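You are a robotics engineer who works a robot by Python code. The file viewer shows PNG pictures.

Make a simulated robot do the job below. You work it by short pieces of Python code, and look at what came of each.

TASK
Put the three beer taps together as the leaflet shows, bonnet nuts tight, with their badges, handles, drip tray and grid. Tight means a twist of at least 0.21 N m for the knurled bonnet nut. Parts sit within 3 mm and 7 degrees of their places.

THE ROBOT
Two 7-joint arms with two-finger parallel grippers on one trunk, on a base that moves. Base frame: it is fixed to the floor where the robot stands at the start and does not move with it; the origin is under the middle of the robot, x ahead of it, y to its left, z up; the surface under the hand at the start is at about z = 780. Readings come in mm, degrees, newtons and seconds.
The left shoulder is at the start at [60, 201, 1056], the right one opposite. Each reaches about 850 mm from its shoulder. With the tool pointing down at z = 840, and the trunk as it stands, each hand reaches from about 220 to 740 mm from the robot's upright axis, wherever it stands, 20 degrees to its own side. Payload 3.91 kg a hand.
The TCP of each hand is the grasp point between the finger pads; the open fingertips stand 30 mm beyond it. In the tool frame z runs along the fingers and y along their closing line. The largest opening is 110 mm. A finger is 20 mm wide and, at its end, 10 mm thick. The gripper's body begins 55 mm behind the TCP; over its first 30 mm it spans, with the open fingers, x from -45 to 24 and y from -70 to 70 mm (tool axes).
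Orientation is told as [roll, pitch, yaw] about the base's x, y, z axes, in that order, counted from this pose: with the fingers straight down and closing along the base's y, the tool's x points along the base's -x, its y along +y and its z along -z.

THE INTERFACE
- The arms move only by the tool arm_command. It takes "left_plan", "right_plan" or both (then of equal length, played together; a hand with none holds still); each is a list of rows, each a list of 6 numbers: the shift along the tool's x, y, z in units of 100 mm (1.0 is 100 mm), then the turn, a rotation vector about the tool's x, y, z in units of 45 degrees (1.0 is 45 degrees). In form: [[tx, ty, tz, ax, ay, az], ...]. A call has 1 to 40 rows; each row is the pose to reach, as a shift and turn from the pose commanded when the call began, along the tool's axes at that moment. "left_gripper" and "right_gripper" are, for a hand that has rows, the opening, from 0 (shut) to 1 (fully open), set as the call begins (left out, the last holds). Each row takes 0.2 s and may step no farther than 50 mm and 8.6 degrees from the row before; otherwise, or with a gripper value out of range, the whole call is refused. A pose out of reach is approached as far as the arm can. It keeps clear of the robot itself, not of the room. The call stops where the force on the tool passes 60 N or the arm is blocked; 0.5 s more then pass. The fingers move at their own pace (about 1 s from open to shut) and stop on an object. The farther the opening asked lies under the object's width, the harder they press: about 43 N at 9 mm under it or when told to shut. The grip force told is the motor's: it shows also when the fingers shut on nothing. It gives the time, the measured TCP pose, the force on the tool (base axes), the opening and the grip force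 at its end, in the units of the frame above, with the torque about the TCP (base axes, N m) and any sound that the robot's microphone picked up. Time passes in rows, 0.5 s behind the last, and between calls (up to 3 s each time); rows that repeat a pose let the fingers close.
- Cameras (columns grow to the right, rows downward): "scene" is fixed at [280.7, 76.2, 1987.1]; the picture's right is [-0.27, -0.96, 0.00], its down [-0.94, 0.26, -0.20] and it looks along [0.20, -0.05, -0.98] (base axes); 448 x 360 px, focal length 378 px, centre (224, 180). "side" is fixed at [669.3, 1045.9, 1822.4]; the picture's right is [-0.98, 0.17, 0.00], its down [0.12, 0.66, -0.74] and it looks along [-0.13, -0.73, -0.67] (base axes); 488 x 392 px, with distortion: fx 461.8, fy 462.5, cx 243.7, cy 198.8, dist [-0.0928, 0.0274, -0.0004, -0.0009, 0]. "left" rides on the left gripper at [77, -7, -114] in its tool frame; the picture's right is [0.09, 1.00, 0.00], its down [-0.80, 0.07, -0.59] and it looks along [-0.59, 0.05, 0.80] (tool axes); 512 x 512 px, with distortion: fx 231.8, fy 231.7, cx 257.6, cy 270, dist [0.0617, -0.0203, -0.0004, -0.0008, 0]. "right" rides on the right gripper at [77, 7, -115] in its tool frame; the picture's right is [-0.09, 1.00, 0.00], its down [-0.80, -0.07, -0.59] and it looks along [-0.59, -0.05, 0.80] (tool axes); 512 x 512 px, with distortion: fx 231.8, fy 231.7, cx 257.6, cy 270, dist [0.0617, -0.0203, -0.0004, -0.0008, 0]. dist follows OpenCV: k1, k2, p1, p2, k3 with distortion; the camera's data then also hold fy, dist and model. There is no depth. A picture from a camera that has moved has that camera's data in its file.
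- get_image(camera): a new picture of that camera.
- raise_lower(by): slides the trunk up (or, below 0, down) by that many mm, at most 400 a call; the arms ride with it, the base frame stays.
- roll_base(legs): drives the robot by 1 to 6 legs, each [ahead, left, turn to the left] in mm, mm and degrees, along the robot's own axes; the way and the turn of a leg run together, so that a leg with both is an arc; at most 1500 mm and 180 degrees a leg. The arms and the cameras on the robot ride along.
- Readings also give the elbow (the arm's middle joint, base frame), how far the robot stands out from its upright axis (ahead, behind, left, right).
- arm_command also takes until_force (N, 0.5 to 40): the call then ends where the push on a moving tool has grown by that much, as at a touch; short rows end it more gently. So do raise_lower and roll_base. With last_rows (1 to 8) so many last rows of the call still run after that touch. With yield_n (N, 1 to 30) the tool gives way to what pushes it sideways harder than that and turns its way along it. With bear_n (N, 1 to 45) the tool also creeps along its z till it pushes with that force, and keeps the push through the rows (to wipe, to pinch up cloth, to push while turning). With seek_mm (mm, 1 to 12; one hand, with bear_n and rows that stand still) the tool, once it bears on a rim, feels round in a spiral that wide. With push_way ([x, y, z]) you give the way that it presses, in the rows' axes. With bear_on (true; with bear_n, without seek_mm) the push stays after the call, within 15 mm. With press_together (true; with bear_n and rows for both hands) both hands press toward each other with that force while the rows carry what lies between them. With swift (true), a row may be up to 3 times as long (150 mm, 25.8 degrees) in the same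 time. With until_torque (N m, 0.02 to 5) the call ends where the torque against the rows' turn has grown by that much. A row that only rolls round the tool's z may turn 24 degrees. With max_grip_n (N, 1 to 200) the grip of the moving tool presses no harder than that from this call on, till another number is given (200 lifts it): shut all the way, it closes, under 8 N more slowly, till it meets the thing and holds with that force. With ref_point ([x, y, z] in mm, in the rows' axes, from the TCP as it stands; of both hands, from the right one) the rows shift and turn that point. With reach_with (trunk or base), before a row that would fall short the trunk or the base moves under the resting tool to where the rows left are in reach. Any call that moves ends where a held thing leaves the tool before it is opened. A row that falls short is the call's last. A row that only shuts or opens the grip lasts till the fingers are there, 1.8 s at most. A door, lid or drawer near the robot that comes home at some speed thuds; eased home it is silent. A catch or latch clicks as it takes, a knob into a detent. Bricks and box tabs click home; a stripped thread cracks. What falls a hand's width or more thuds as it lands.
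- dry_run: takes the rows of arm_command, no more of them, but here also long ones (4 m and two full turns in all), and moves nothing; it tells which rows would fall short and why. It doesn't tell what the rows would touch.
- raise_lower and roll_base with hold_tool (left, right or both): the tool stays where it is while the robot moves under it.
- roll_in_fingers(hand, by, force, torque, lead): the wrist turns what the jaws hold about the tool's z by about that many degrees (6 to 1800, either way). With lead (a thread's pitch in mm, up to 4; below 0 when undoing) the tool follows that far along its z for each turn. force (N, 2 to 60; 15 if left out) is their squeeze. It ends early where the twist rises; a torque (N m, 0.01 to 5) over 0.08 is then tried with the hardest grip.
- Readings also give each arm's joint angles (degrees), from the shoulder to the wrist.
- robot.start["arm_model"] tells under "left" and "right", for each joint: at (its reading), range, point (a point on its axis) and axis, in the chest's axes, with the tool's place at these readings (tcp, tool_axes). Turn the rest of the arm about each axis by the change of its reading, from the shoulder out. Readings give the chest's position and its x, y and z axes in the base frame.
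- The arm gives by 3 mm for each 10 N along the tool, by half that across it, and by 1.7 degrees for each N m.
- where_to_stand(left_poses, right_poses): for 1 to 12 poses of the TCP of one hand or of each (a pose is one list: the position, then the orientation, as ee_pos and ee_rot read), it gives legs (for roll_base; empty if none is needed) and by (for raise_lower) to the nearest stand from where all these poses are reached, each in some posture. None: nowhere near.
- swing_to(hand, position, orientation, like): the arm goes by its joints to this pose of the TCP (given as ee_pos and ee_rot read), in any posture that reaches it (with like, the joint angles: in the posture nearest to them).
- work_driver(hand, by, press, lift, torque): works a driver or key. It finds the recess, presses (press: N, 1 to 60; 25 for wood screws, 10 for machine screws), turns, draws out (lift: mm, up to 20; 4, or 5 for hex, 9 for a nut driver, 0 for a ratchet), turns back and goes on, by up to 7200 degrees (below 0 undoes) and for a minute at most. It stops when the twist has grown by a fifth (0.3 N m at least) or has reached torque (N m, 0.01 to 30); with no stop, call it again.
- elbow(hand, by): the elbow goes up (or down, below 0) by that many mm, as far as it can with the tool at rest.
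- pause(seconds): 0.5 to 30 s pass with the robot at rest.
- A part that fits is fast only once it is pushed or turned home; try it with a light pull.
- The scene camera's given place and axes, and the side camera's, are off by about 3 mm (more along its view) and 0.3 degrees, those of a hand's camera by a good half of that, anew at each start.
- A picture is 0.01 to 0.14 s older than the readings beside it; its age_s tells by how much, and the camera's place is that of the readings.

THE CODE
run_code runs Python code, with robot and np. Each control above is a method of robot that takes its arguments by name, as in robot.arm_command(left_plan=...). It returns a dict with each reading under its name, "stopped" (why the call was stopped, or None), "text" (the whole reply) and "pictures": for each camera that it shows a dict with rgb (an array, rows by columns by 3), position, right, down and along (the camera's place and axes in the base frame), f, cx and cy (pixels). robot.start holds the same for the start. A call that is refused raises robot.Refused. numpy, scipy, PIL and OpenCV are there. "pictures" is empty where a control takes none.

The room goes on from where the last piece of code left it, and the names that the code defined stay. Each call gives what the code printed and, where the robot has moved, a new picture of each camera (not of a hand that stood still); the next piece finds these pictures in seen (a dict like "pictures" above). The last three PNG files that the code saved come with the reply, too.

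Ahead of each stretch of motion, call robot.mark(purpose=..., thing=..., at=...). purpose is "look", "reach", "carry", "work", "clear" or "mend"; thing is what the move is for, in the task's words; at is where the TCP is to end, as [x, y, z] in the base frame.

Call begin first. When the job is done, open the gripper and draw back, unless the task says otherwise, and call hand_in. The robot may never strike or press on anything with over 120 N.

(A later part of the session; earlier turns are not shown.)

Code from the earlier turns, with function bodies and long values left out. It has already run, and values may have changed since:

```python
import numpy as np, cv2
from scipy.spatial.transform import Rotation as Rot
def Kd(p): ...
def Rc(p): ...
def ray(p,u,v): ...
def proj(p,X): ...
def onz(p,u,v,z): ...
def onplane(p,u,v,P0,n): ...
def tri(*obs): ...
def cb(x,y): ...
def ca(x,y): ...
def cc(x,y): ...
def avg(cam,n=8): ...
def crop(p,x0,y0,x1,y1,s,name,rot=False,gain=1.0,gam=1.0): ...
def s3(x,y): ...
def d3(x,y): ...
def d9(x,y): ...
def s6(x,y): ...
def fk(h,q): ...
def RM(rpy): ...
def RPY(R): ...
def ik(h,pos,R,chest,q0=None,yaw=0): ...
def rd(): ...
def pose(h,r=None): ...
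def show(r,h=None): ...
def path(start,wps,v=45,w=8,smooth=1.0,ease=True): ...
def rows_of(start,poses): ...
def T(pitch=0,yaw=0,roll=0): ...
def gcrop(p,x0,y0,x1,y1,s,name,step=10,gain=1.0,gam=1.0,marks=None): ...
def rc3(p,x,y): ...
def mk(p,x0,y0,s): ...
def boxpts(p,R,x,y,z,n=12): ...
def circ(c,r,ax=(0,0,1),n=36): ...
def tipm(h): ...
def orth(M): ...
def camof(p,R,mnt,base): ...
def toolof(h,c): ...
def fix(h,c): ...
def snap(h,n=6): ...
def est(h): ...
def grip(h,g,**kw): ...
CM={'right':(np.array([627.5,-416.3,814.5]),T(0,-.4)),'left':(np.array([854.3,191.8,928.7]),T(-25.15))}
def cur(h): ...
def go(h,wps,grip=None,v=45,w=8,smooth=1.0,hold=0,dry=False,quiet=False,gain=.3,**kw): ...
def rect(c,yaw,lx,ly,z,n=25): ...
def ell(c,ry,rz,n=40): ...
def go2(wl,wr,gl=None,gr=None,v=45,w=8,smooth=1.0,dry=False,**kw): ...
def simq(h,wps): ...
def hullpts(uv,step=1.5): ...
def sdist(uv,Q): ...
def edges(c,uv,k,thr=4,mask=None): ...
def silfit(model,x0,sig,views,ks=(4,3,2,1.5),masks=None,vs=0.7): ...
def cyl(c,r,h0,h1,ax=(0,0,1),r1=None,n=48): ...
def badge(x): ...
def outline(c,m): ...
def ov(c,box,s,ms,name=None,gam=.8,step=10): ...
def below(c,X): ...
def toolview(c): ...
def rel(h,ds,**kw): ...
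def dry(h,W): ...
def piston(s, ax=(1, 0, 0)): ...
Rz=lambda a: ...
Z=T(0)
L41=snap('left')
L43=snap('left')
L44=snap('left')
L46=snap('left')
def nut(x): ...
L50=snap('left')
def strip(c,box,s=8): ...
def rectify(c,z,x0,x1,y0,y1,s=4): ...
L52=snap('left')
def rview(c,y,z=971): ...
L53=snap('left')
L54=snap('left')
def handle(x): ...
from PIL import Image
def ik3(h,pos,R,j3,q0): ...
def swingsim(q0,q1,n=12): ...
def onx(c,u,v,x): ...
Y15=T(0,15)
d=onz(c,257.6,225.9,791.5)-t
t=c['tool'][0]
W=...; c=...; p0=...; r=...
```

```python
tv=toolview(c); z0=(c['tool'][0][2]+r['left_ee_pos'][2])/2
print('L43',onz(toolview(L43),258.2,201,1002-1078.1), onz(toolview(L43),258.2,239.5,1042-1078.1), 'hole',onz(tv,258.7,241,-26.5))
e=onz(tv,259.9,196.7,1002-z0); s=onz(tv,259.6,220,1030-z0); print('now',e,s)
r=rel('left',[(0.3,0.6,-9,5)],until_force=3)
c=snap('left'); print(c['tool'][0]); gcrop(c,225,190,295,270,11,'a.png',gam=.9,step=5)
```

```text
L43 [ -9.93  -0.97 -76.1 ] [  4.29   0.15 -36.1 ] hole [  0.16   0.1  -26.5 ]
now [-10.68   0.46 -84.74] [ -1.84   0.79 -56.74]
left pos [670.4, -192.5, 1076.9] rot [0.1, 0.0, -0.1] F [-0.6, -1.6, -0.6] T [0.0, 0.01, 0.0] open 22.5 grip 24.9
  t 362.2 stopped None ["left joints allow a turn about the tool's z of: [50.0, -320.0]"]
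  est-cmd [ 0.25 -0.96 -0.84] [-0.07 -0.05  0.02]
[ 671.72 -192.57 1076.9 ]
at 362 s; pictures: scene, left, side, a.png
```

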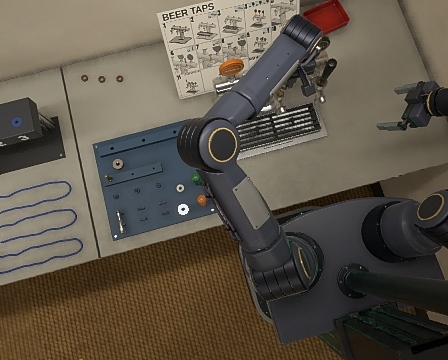

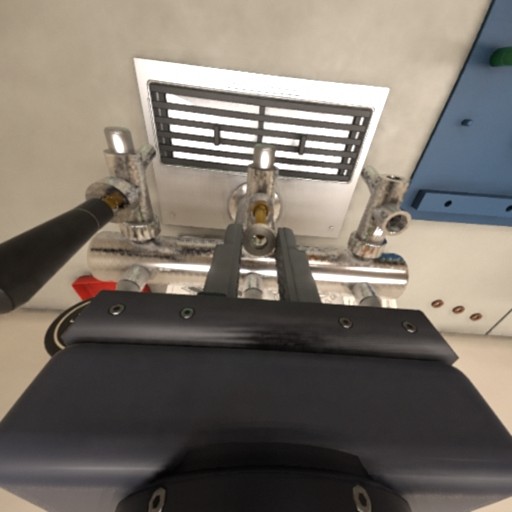

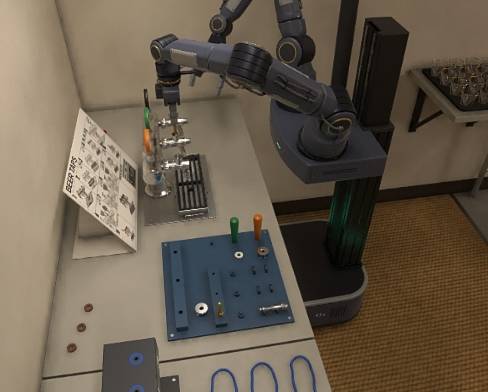

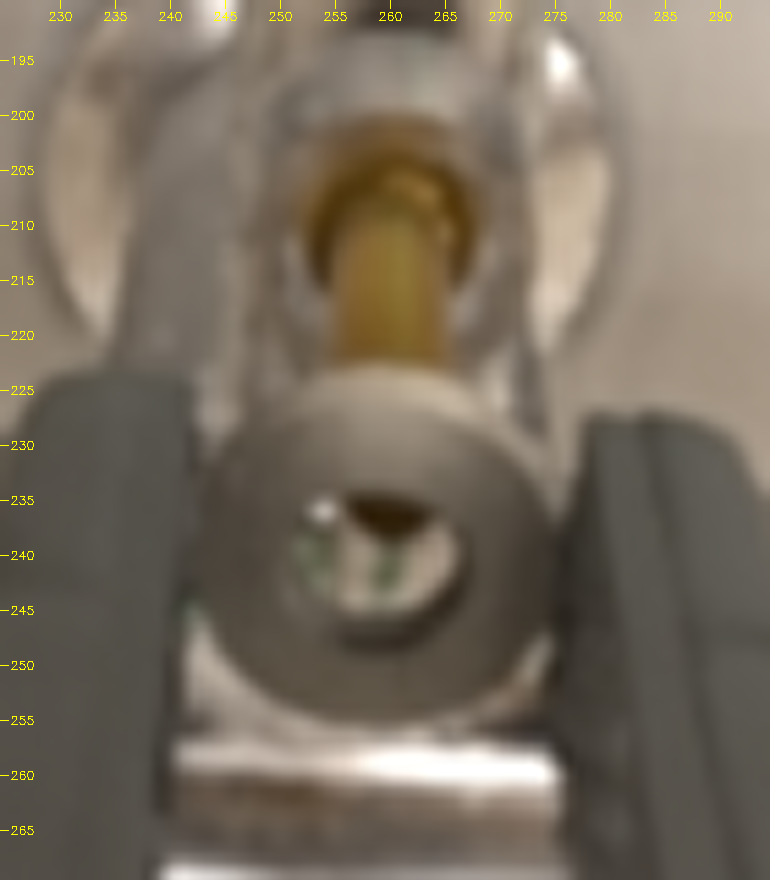

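```python
r=rel('left',[(-0.3,0.7,-2,2),(-0.3,0.7,-12,3),(-0.3,0.7,-38,6),(-0.3,0.7,-50,3)],until_force=4)
c=snap('left'); print(c['tool'][0]); gcrop(c,225,200,295,290,10,'a.png',gam=.9,step=5); gcrop(L44,225,200,295,290,10,'b.png',gam=.9,step=5)
```

```text
left pos [670.4, -191.5, 1032.5] rot [0.1, 0.0, -0.1] F [-0.9, -0.4, 0.4] T [-0.02, -0.03, -0.01] open 22.5 grip 25.3
  t 365.6 stopped stopped in row 14 (left hand): the force on the tool changed by as much as was asked; the commanded pose now lies on the row's line, as far along as the tool got ["left joints allow a turn about the tool's z of: [50.0, -320.0]", "stopped in row 14 (left hand): the force on the tool changed by as much as was asked; the commanded pose now lies on the row's line, as far along as the tool got"]
  est-cmd [-0.22  0.41  5.35] [ 0.    0.04 -0.03]
[ 670.69 -191.35 1032.  ]
at 366 s; pictures: scene, left, side, a.png, b.png
```

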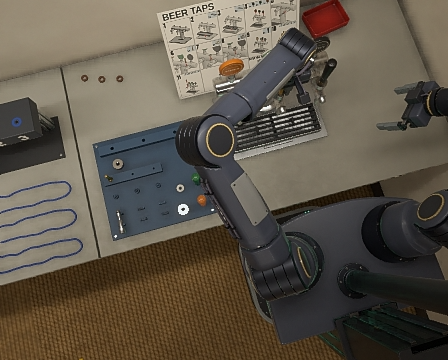

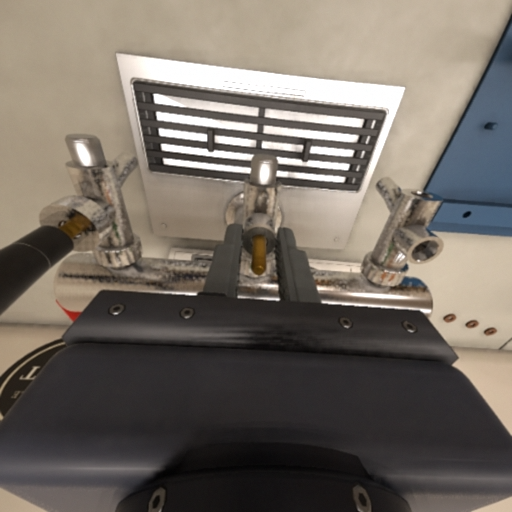

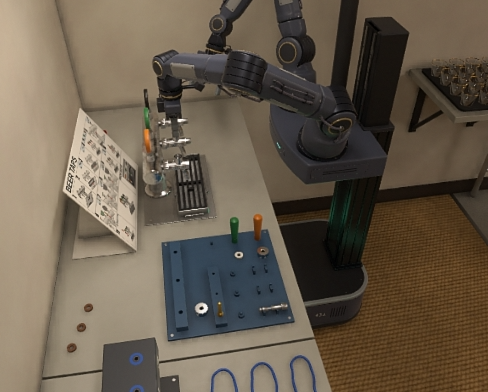

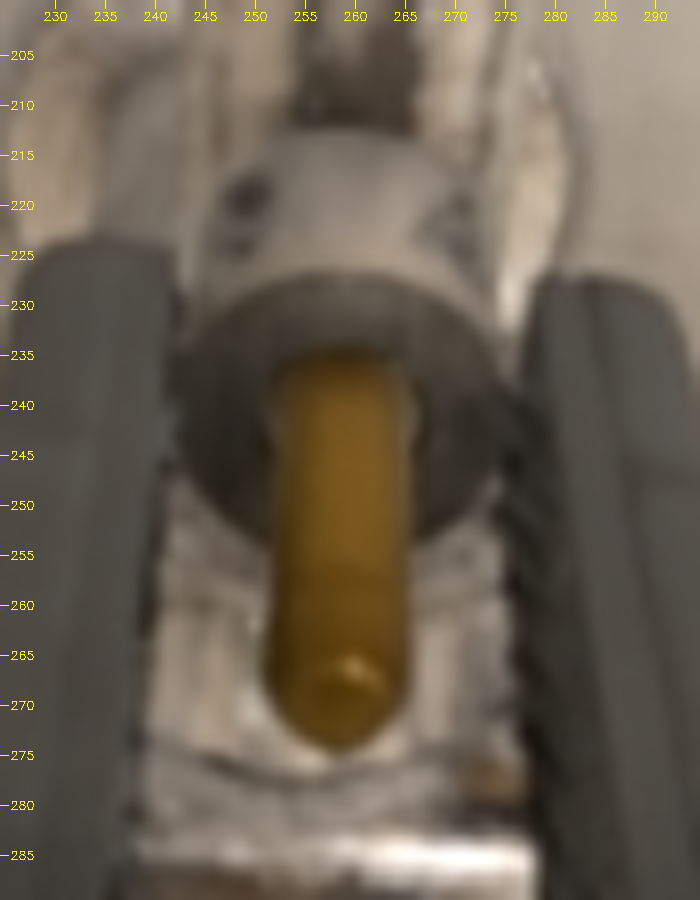

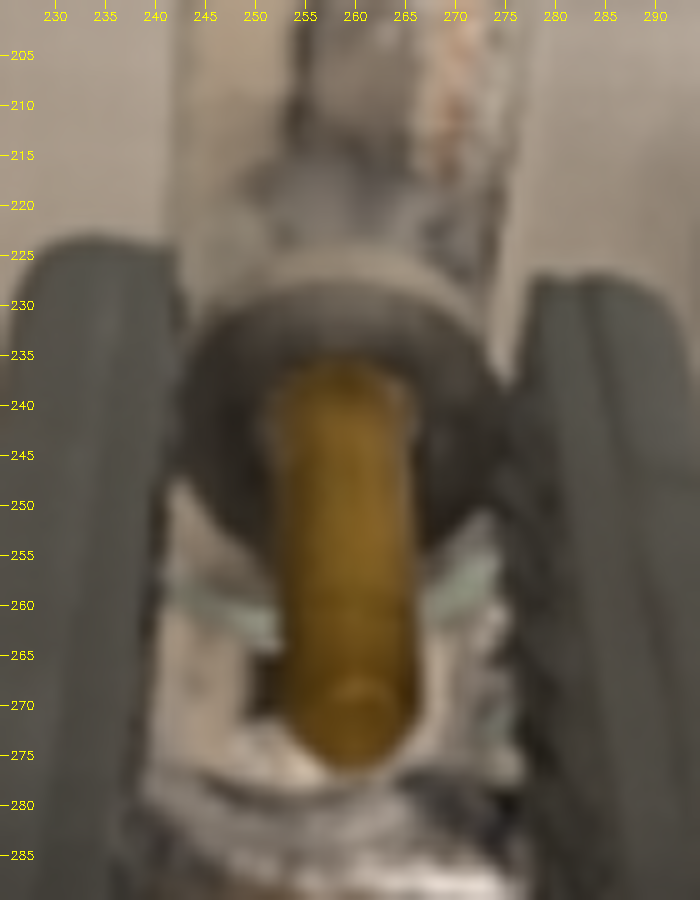

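```python
CM['left']=est('left'); p0=CM['left'][0]
for yw in (18,22,26,30):
    Ry=T(0,yw)
    W=[(p0+[0,0,55],Z,25),(np.array([655,-60,1085.]),T(0,5)),(np.array([652,100,1010.]),T(0,14)),(np.array([659,315,905.]),Ry),(np.array([657.4,333.4,853.]),Ry,25)]
    print(yw,end=' '); r=dry('left',[w[:2] for w in W]+[((657.4,333.4,820),Ry),((657.4,333.4,900),Ry)])
Image.fromarray(np.clip(L46['rgb'],0,255).astype(np.uint8)).resize((1024,1024)).save('a.png')
```

```text
18 every row is in reach
22 every row is in reach
26 every row is in reach
30 every row is in reach
at 366 s; pictures: scene, side, a.png
```

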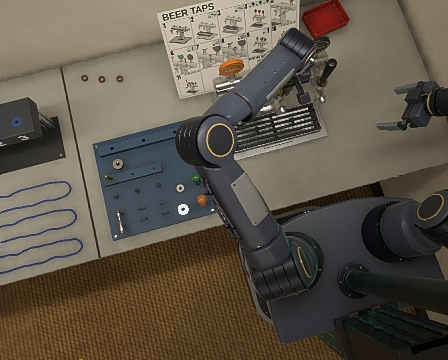

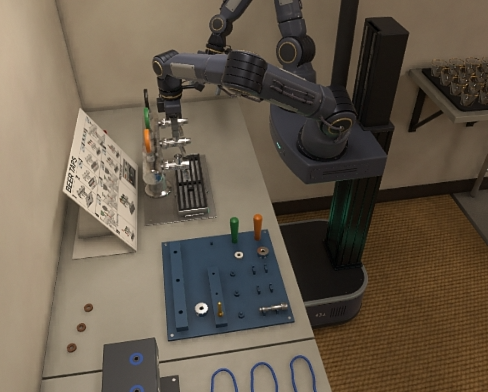

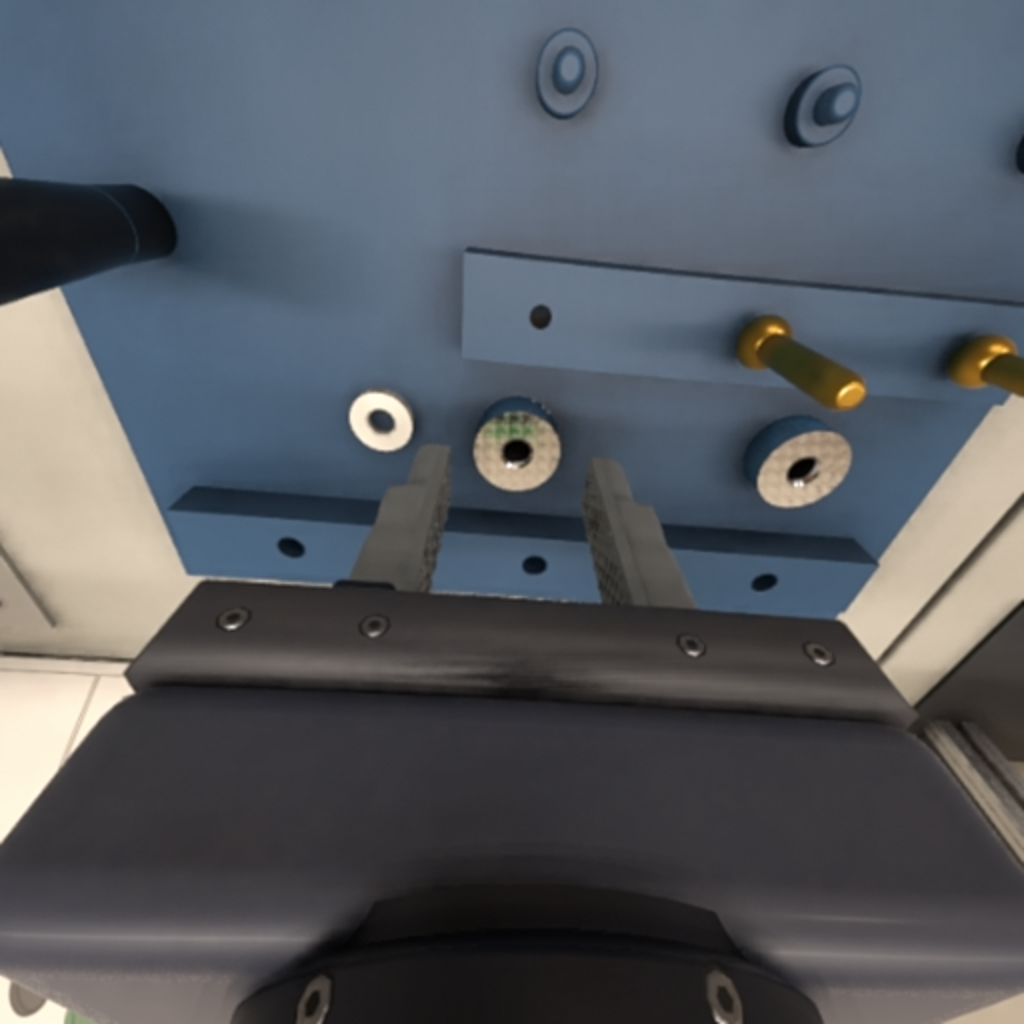

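```python
robot.mark(purpose='clear',thing='washer of the middle tap',at=[670.5,-191,1087])
r=grip('left',0.42)
c=snap('left'); gcrop(c,225,200,295,290,10,'b.png',gam=.9,step=5)
CM['left']=est('left'); p0=CM['left'][0]; Ry=T(0,22)
W=[(p0+[0,0,55],Z,25),(np.array([655,-60,1085.]),T(0,5)),(np.array([652,100,1010.]),T(0,14)),(np.array([659,315,905.]),Ry),(np.array([658.4,333.4,854.]),Ry,25)]
robot.mark(purpose='reach',thing='bonnet nut of the middle tap',at=[657.4,333.4,822])
r=go('left',W); print(r['left_joint angles'])
c=snap('left'); print(c['tool'][0]); gcrop(c,220,185,300,265,10,'a.png',gam=1,step=5)
```

```text
left pos [670.4, -191.9, 1032.8] rot [0.2, 0.0, -0.1] F [0.6, 0.0, -0.1] T [-0.02, 0.0, 0.0] open 46.5 grip 0.1
  t 366.4 stopped None ["left joints allow a turn about the tool's z of: [50.0, -320.0]"]
left pos [659.1, 334.0, 853.4] rot [-0.1, 0.1, 22.2] F [1.0, 0.0, 0.3] T [0.03, 0.01, -0.03] open 46.5 grip 0.0
  t 371.2 stopped None ["left joints allow a turn about the tool's z of: [0.0, -360.0]"]
  est-cmd [-0.08  0.22  0.1 ] [-0.08  0.02  0.17]
[57.3, 63.7, 41.8, 56.4, 120.6, -65.6, -172.1]
[657.54 333.24 854.8 ]
at 371 s; pictures: scene, left, side, b.png, a.png
```

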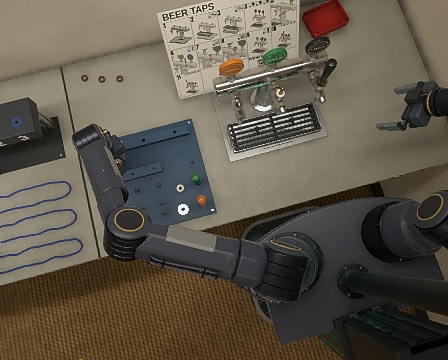

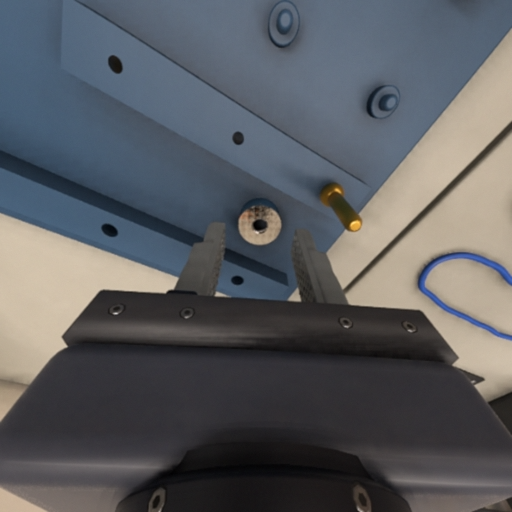

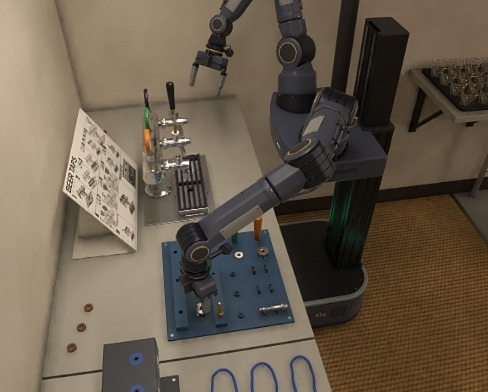

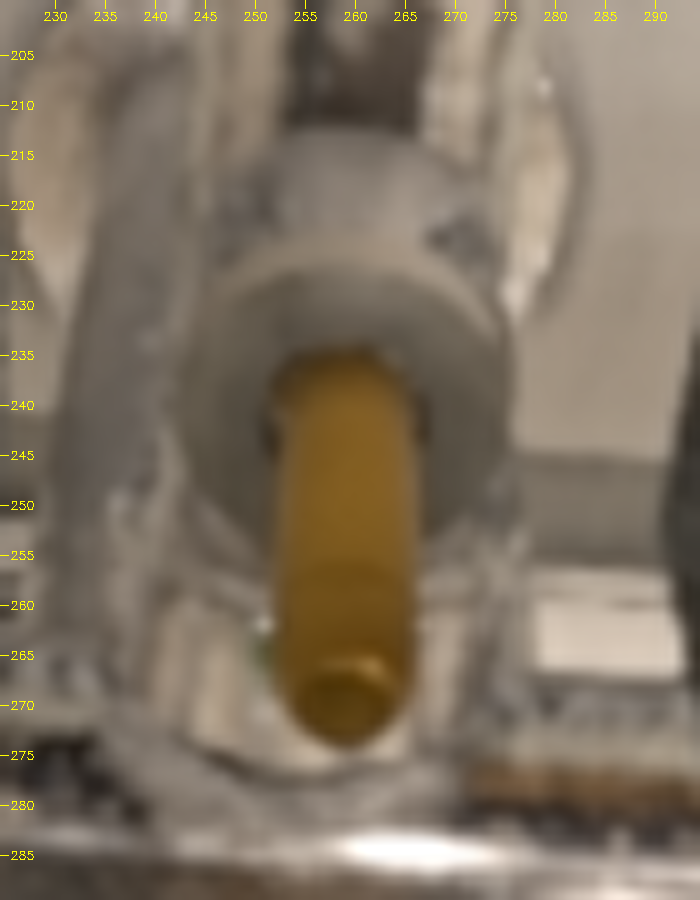

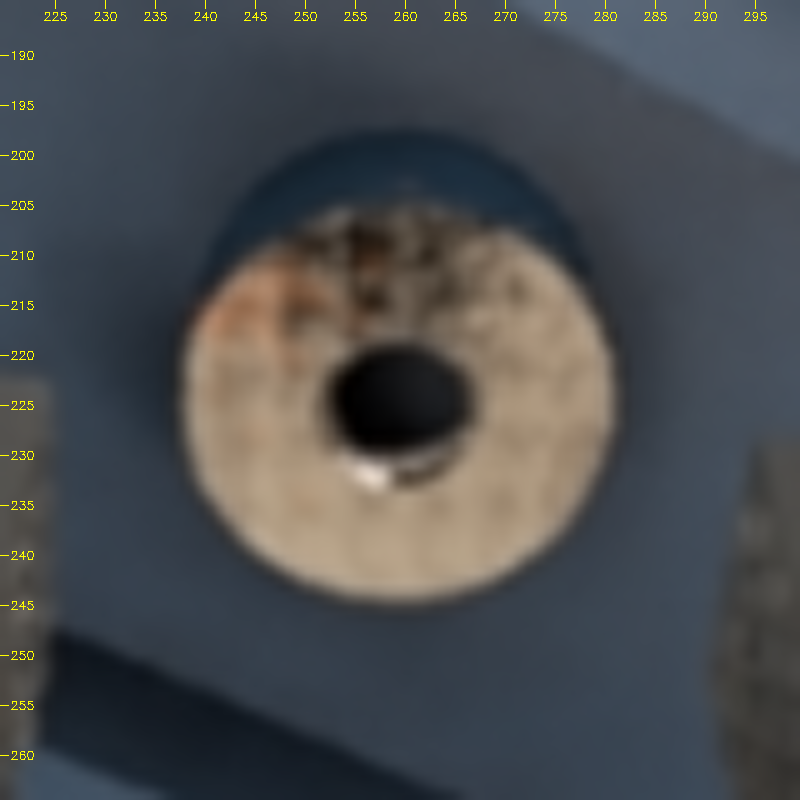

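```python
t=c['tool'][0]; d=onz(c,259.3,225.7,803.5)-t; print(d)
CM['left']=est('left'); p,R=CM['left']; R2=Rot.from_euler('z',3,degrees=True).as_matrix()@R
r=go('left',[(p+[0.6*d[0],0.6*d[1],-10],R2,10),(p+[0.6*d[0],0.6*d[1],-32],R2,10)],until_force=4); print(r['left_joint angles'])
c=snap('left'); t=c['tool'][0]; print(t); gcrop(c,220,200,300,280,10,'a.png',gam=1,step=5,marks=[circ([t[0],t[1],803.5],16.5),circ([t[0],t[1],803.5],5.5)])
```

```text
[  0.17   0.82 -51.3 ]
left pos [658.3, 333.6, 821.7] rot [-0.1, 0.3, 25.0] F [0.1, -0.5, -0.2] T [0.02, -0.01, -0.02] open 46.5 grip 0.0
  t 372.9 stopped None ["left joints allow a turn about the tool's z of: [0.0, -360.0]"]
  est-cmd [-0.29 -0.3  -0.7 ] [-0.13  0.17 -0.18]
[57.1, 67.4, 40.7, 54.1, 119.6, -63.6, -170.0]
[657.98 334.02 821.09]
at 373 s; pictures: scene, left, side, a.png
```

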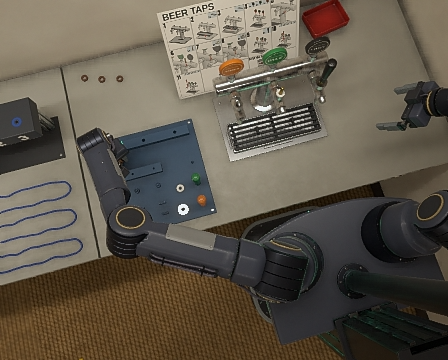

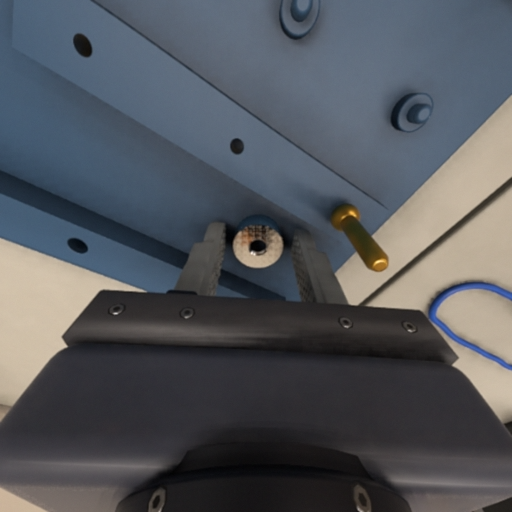

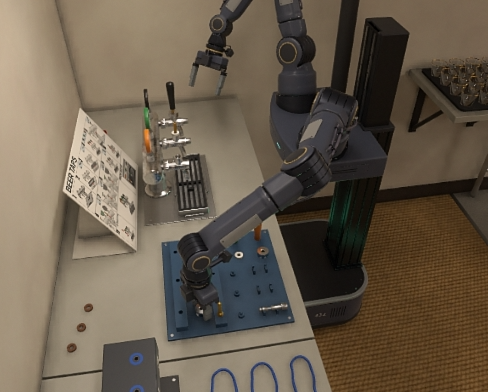

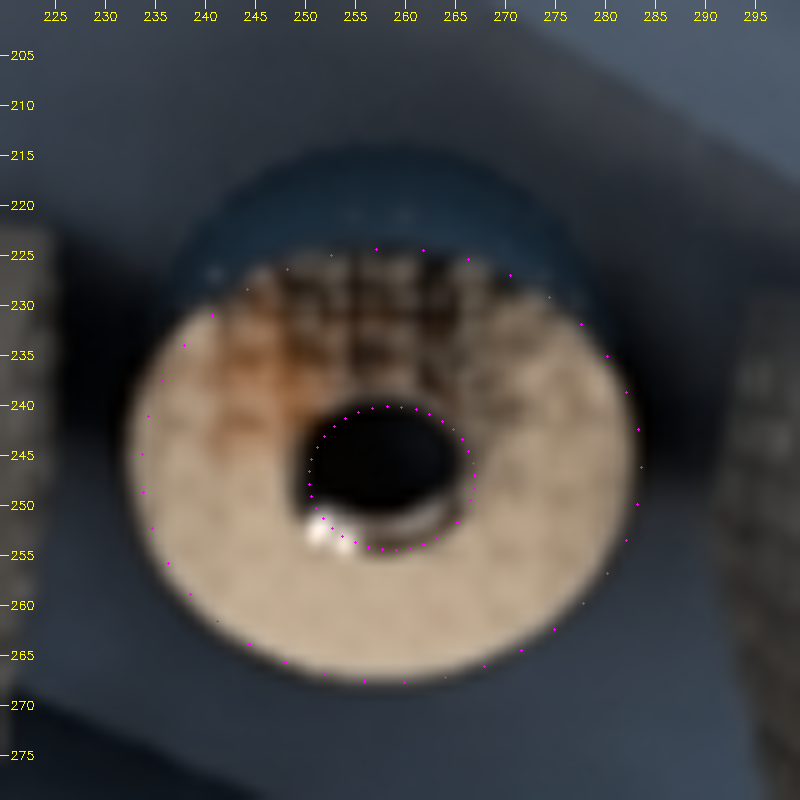

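```python
r=grip('left',0.0,max_grip_n=30)
c=snap('left'); N2g=c; gcrop(c,220,200,300,280,10,'b.png',gam=1,step=5)
CM['left']=est('left'); p0,R0=CM['left']
W=[(p0+[0,0,25],R0,20),(np.array([656,270,905.]),T(0,25)),(np.array([654,100,1010.]),T(0,16)),(np.array([657,-20,1085.]),T(0,7)),(np.array([668,-150,1104.]),Z),(np.array([671,-189.5,1092.]),Z,20)]
rr=go('left',W,dry=True)
if 30.5<r['left_opening']<34 and 'every row' in rr['text']:
    robot.mark(purpose='carry',thing='bonnet nut of the middle tap',at=[671,-190.5,1032.5])
    r=go('left',W); print(r['left_joint angles'])
    c=snap('left'); print(c['tool'][0]); gcrop(c,220,180,300,280,10,'a.png',gam=.9,step=5); gcrop(L50,220,180,300,280,10,'c.png',gam=.9,step=5)
```

```text
left pos [659.0, 333.3, 821.9] rot [0.2, 0.1, 24.9] F [-0.3, -0.9, -0.2] T [0.05, 0.04, -0.03] open 32.0 grip 26.9
  t 374.3 stopped None ["left joints allow a turn about the tool's z of: [0.0, -360.0]"]
17 every row is in reach
left pos [669.3, -186.8, 1094.4] rot [-0.1, -0.1, 0.0] F [-0.7, 0.9, -0.6] T [0.0, -0.02, 0.0] open 32.0 grip 26.8
  t 378.8 stopped None ["left joints allow a turn about the tool's z of: [50.0, -320.0]"]
  est-cmd [-1.56  3.36  2.44] [-0.18 -0.09 -0.03]
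[5.0, 51.7, 52.8, 79.0, 125.8, -85.4, -126.2]
[ 669.57 -185.49 1094.48]
at 379 s; pictures: scene, left, side, b.png, a.png, c.png
```

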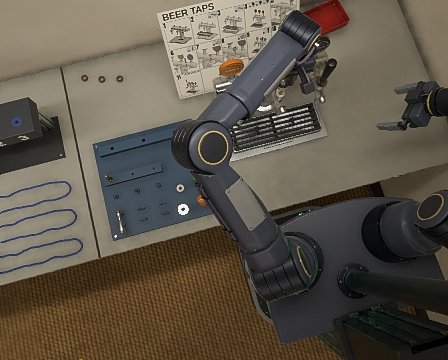

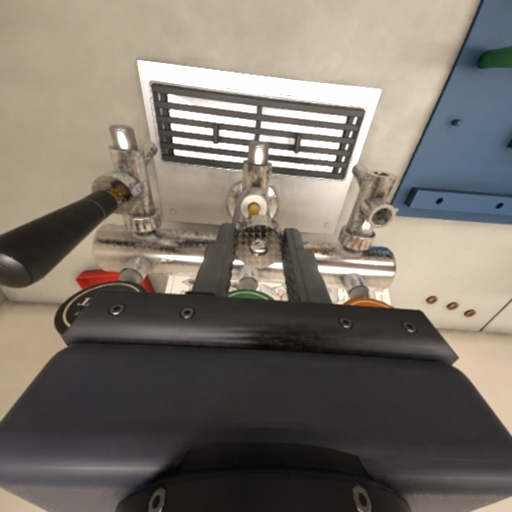

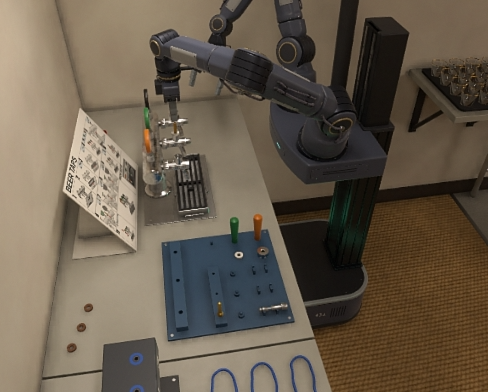

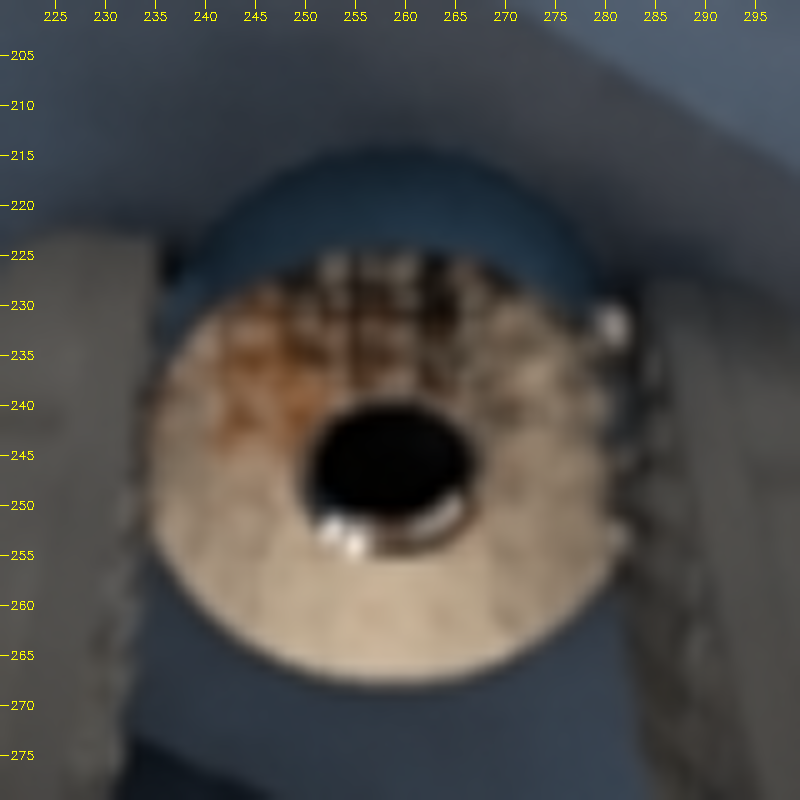

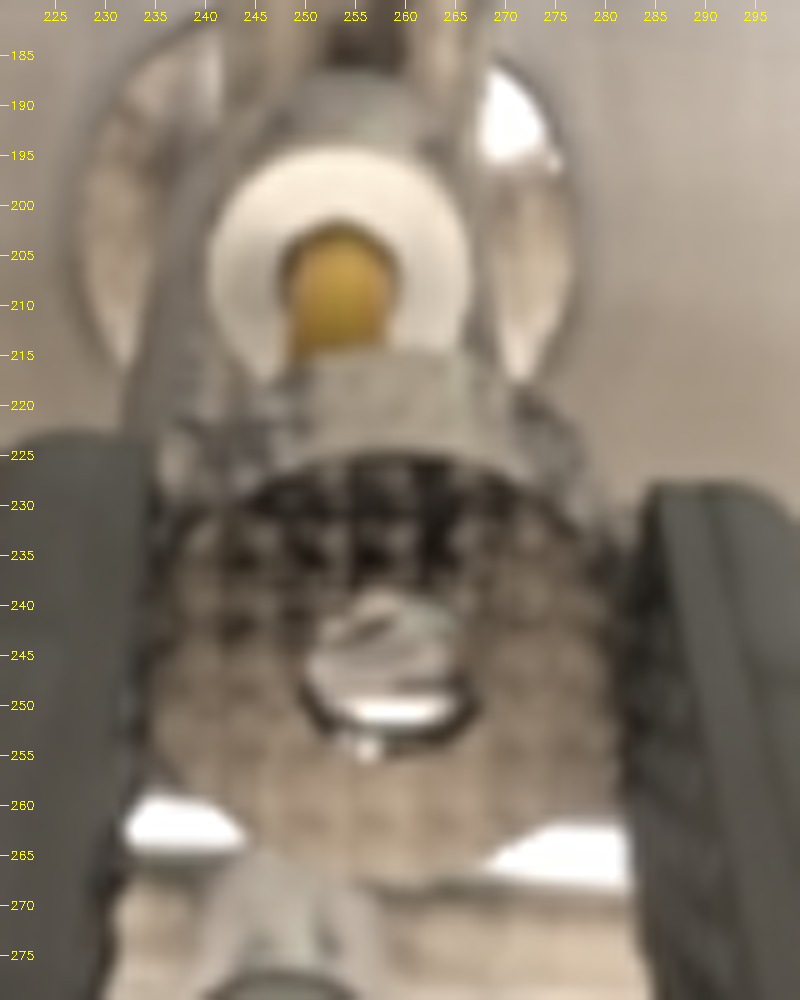

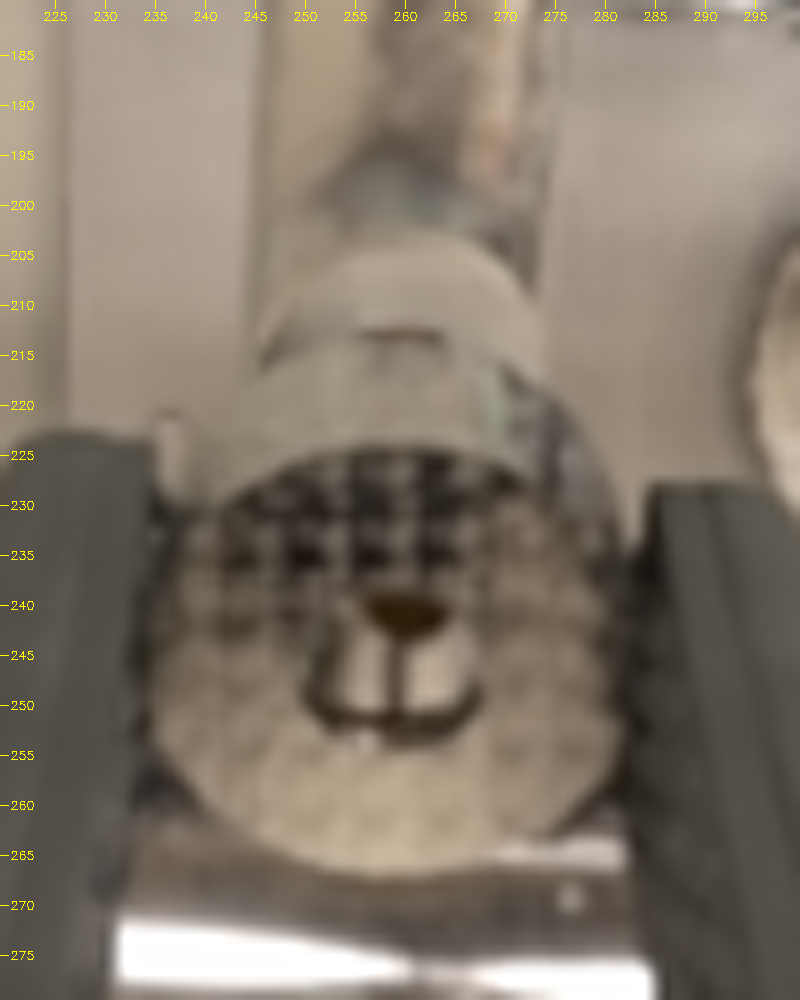

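```python
t=c['tool'][0]; Wc=onz(c,253.3,207.1,1006.5); Nc=onz(c,258.6,247.1,t[2]-17.9); d=Wc-Nc; print(t,Wc,Nc,d)
r=rel('left',[(0.8*d[0],0.8*d[1],-8,8),(0.8*d[0],0.8*d[1],-22,7)],until_force=3)
c=snap('left'); t=c['tool'][0]; print(t); Nc=onz(c,258.6,247.1,t[2]-17.9); N0=np.array([Nc[0],Nc[1],1006.5])
gcrop(c,230,190,290,265,13,'a.png',gam=.9,step=5,marks=[circ(N0,11.5),circ(N0,4.8),circ([Nc[0],Nc[1],1041.5],3.6)])
```

```text
[ 669.57 -185.49 1094.48] [ 669.97 -190.36 1006.5 ] [ 669.55 -185.59 1076.58] [  0.42  -4.77 -70.08]
left pos [669.6, -191.2, 1071.5] rot [-0.1, 0.0, 0.0] F [-0.2, 0.9, -0.7] T [-0.02, 0.0, 0.04] open 32.0 grip 26.6
  t 380.2 stopped None ["left joints allow a turn about the tool's z of: [50.0, -320.0]"]
  est-cmd [ 0.36 -0.85 -0.61] [0.02 0.02 0.03]
[ 670.68 -190.43 1072.16]
at 380 s; pictures: scene, left, side, a.png
```

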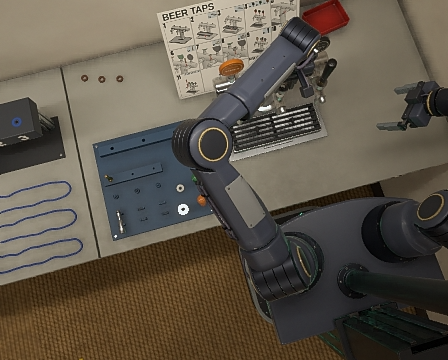

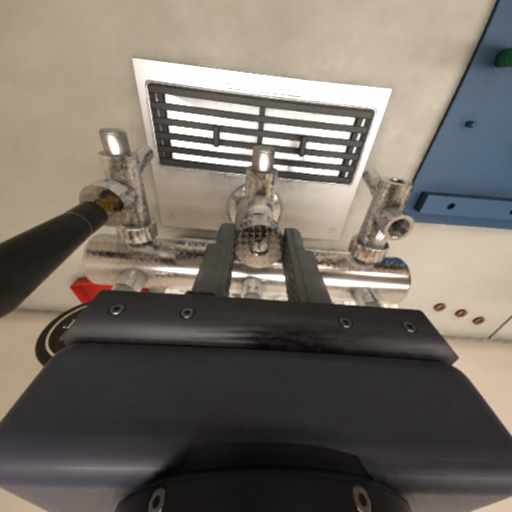

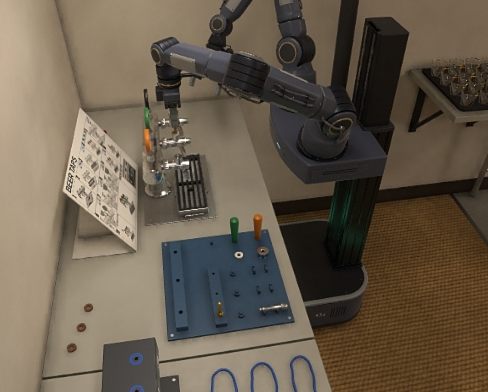

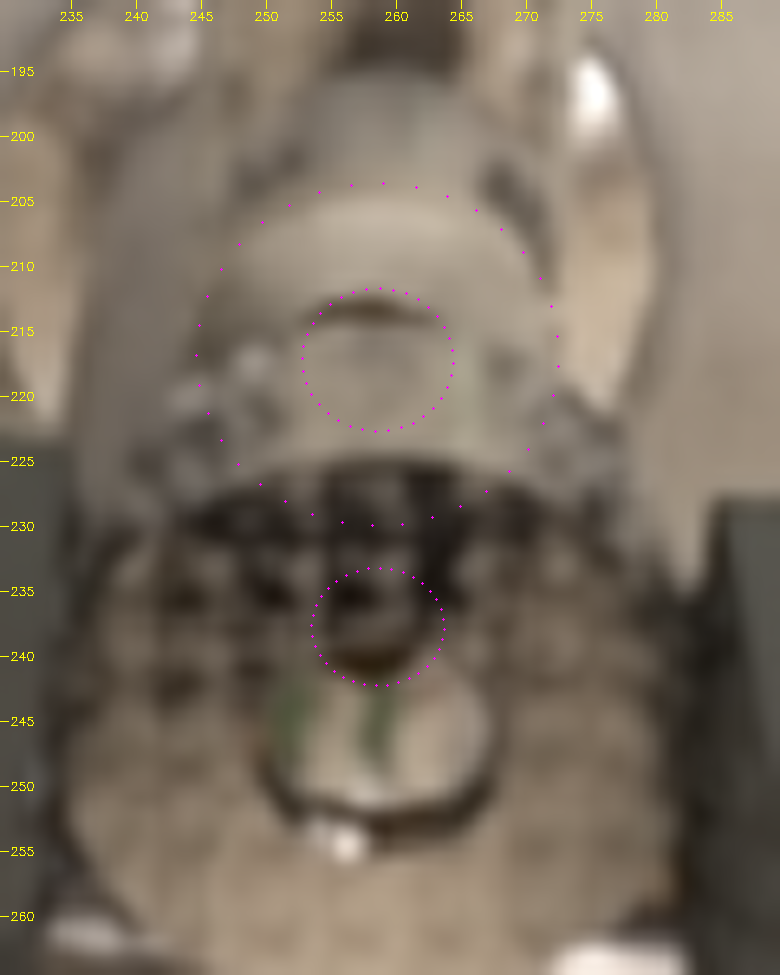

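```python
r=rel('left',[(0.2,-0.2,-28,6),(0.2,-0.2,-46,2.5)],until_force=4)
c=snap('left'); t=c['tool'][0]; print(t)
gcrop(c,220,170,300,290,8,'a.png',gam=.9,step=5); gcrop(L52,220,170,300,290,8,'b.png',gam=.9,step=5)
```

```text
left pos [671.4, -191.9, 1034.6] rot [-0.1, -0.1, 0.0] F [0.1, -0.2, -1.0] T [0.01, -0.01, -0.02] open 32.0 grip 26.4
  t 383.0 stopped stopped in row 11 (left hand): the force on the tool changed by as much as was asked; the commanded pose now lies on the row's line, as far along as the tool got ["left joints allow a turn about the tool's z of: [50.0, -320.0]", "stopped in row 11 (left hand): the force on the tool changed by as much as was asked; the commanded pose now lies on the row's line, as far along as the tool got"]
  est-cmd [ 0.76 -0.95  9.46] [-0.01 -0.06  0.04]
[ 670.8  -192.03 1035.98]
at 383 s; pictures: scene, left, side, a.png, b.png
```

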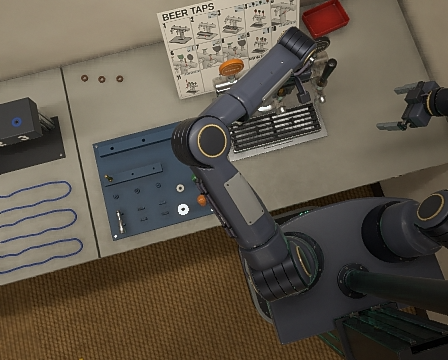

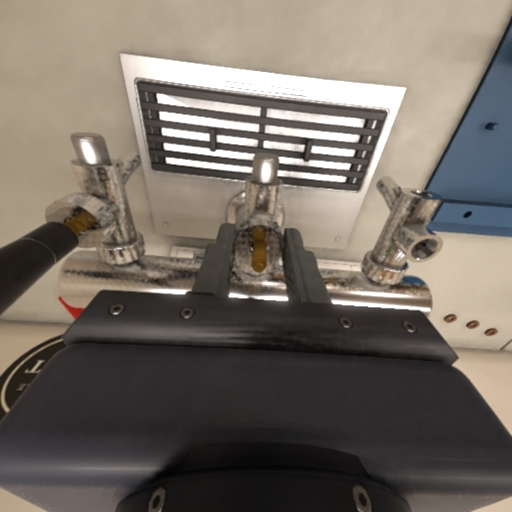

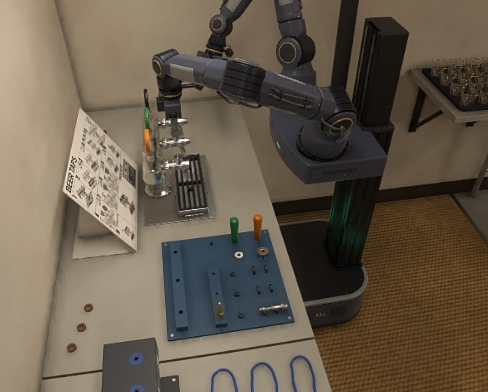

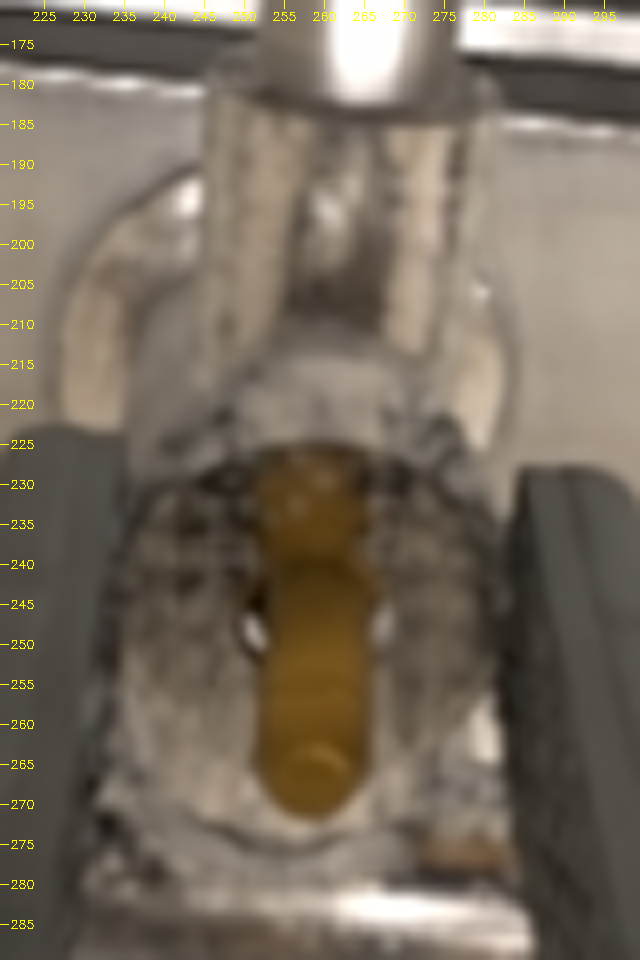

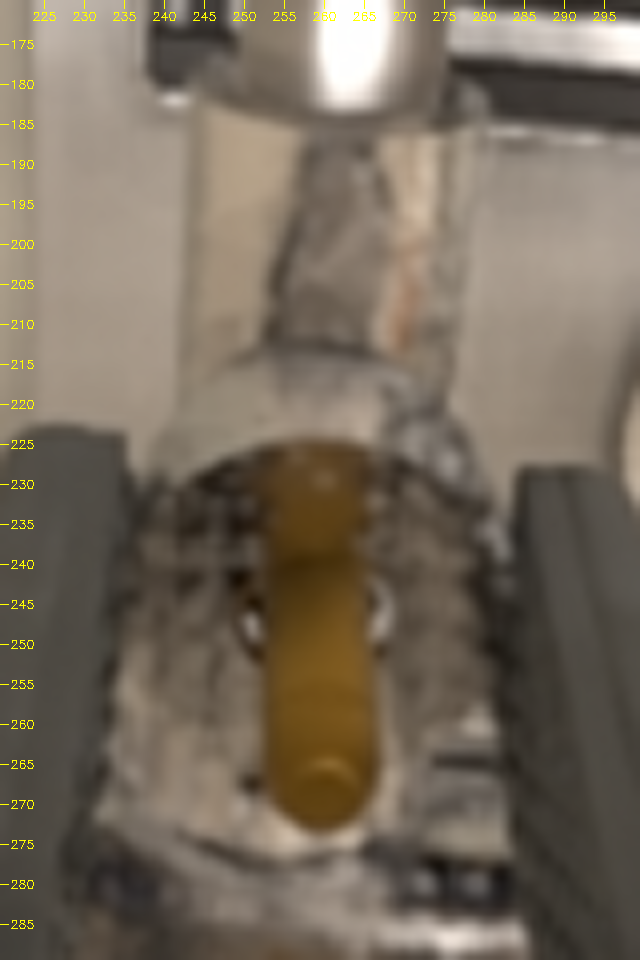

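```python
r=rel('left',[(0.0,0.8,0.3,1),(0.0,0.8,-8,1.5)],until_force=4)
c=snap('left'); t=c['tool'][0]; print(t)
gcrop(c,220,170,300,290,8,'a.png',gam=.9,step=5)
```

```text
left pos [671.2, -190.6, 1033.0] rot [-0.1, -0.1, 0.0] F [-0.5, 0.6, -1.1] T [0.01, 0.04, -0.01] open 31.6 grip 26.6
  t 384.9 stopped stopped in row 7 (left hand): the force on the tool changed by as much as was asked; the commanded pose now lies on the row's line, as far along as the tool got ["left joints allow a turn about the tool's z of: [50.0, -320.0]", "stopped in row 7 (left hand): the force on the tool changed by as much as was asked; the commanded pose now lies on the row's line, as far along as the tool got"]
  est-cmd [0.28 0.08 5.69] [ 0.07  0.01 -0.05]
[ 671.56 -191.58 1032.96]
at 385 s; pictures: scene, side, a.png
```

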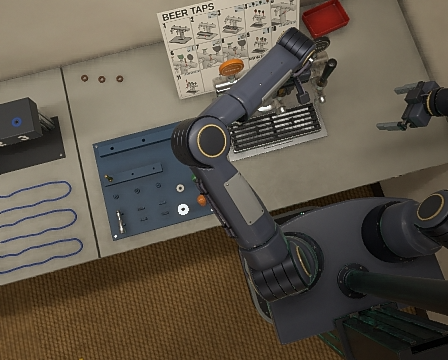

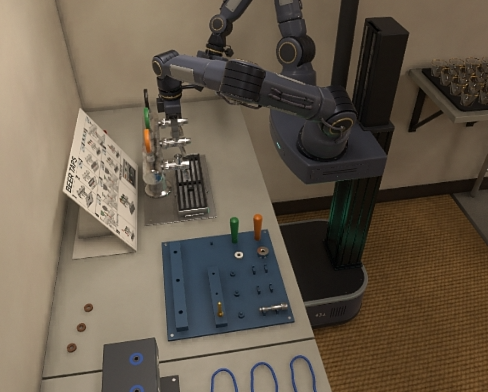

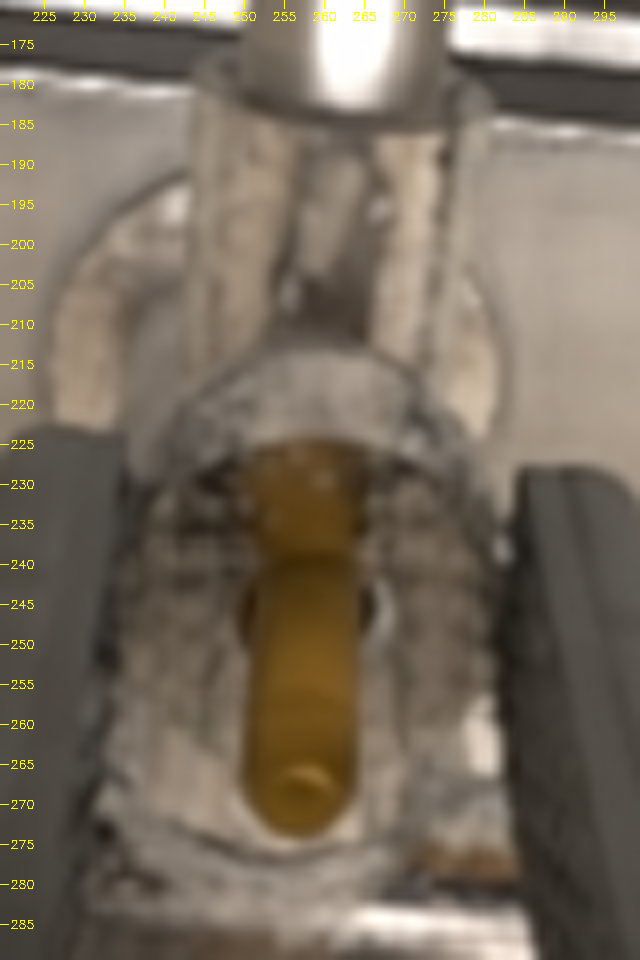

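```python
for v in (L52,L53,L54): print(np.degrees(Rot.from_matrix(v['tool'][1]@Z.T).as_rotvec()))
cr=avg('right',4); Image.fromarray(np.clip(cr['rgb'],0,255).astype(np.uint8)).resize((1024,1024)).save('a.png')
s=avg('side',8)
p,R=est('left')
gcrop(s,130,30,230,150,8,'b.png',gam=0.7,marks=[np.array([p+R@np.array([77,-7,-114.])]),np.array([[671,-310.5,1118.]]),np.array([p+R@np.array([100,-7,-114.])])])
```

```text
[-0.01  0.22 -0.2 ]
[ -0.08   0.36 -41.08]
[ 0.09 -0.01 66.41]
at 385 s; pictures: a.png, b.png
```

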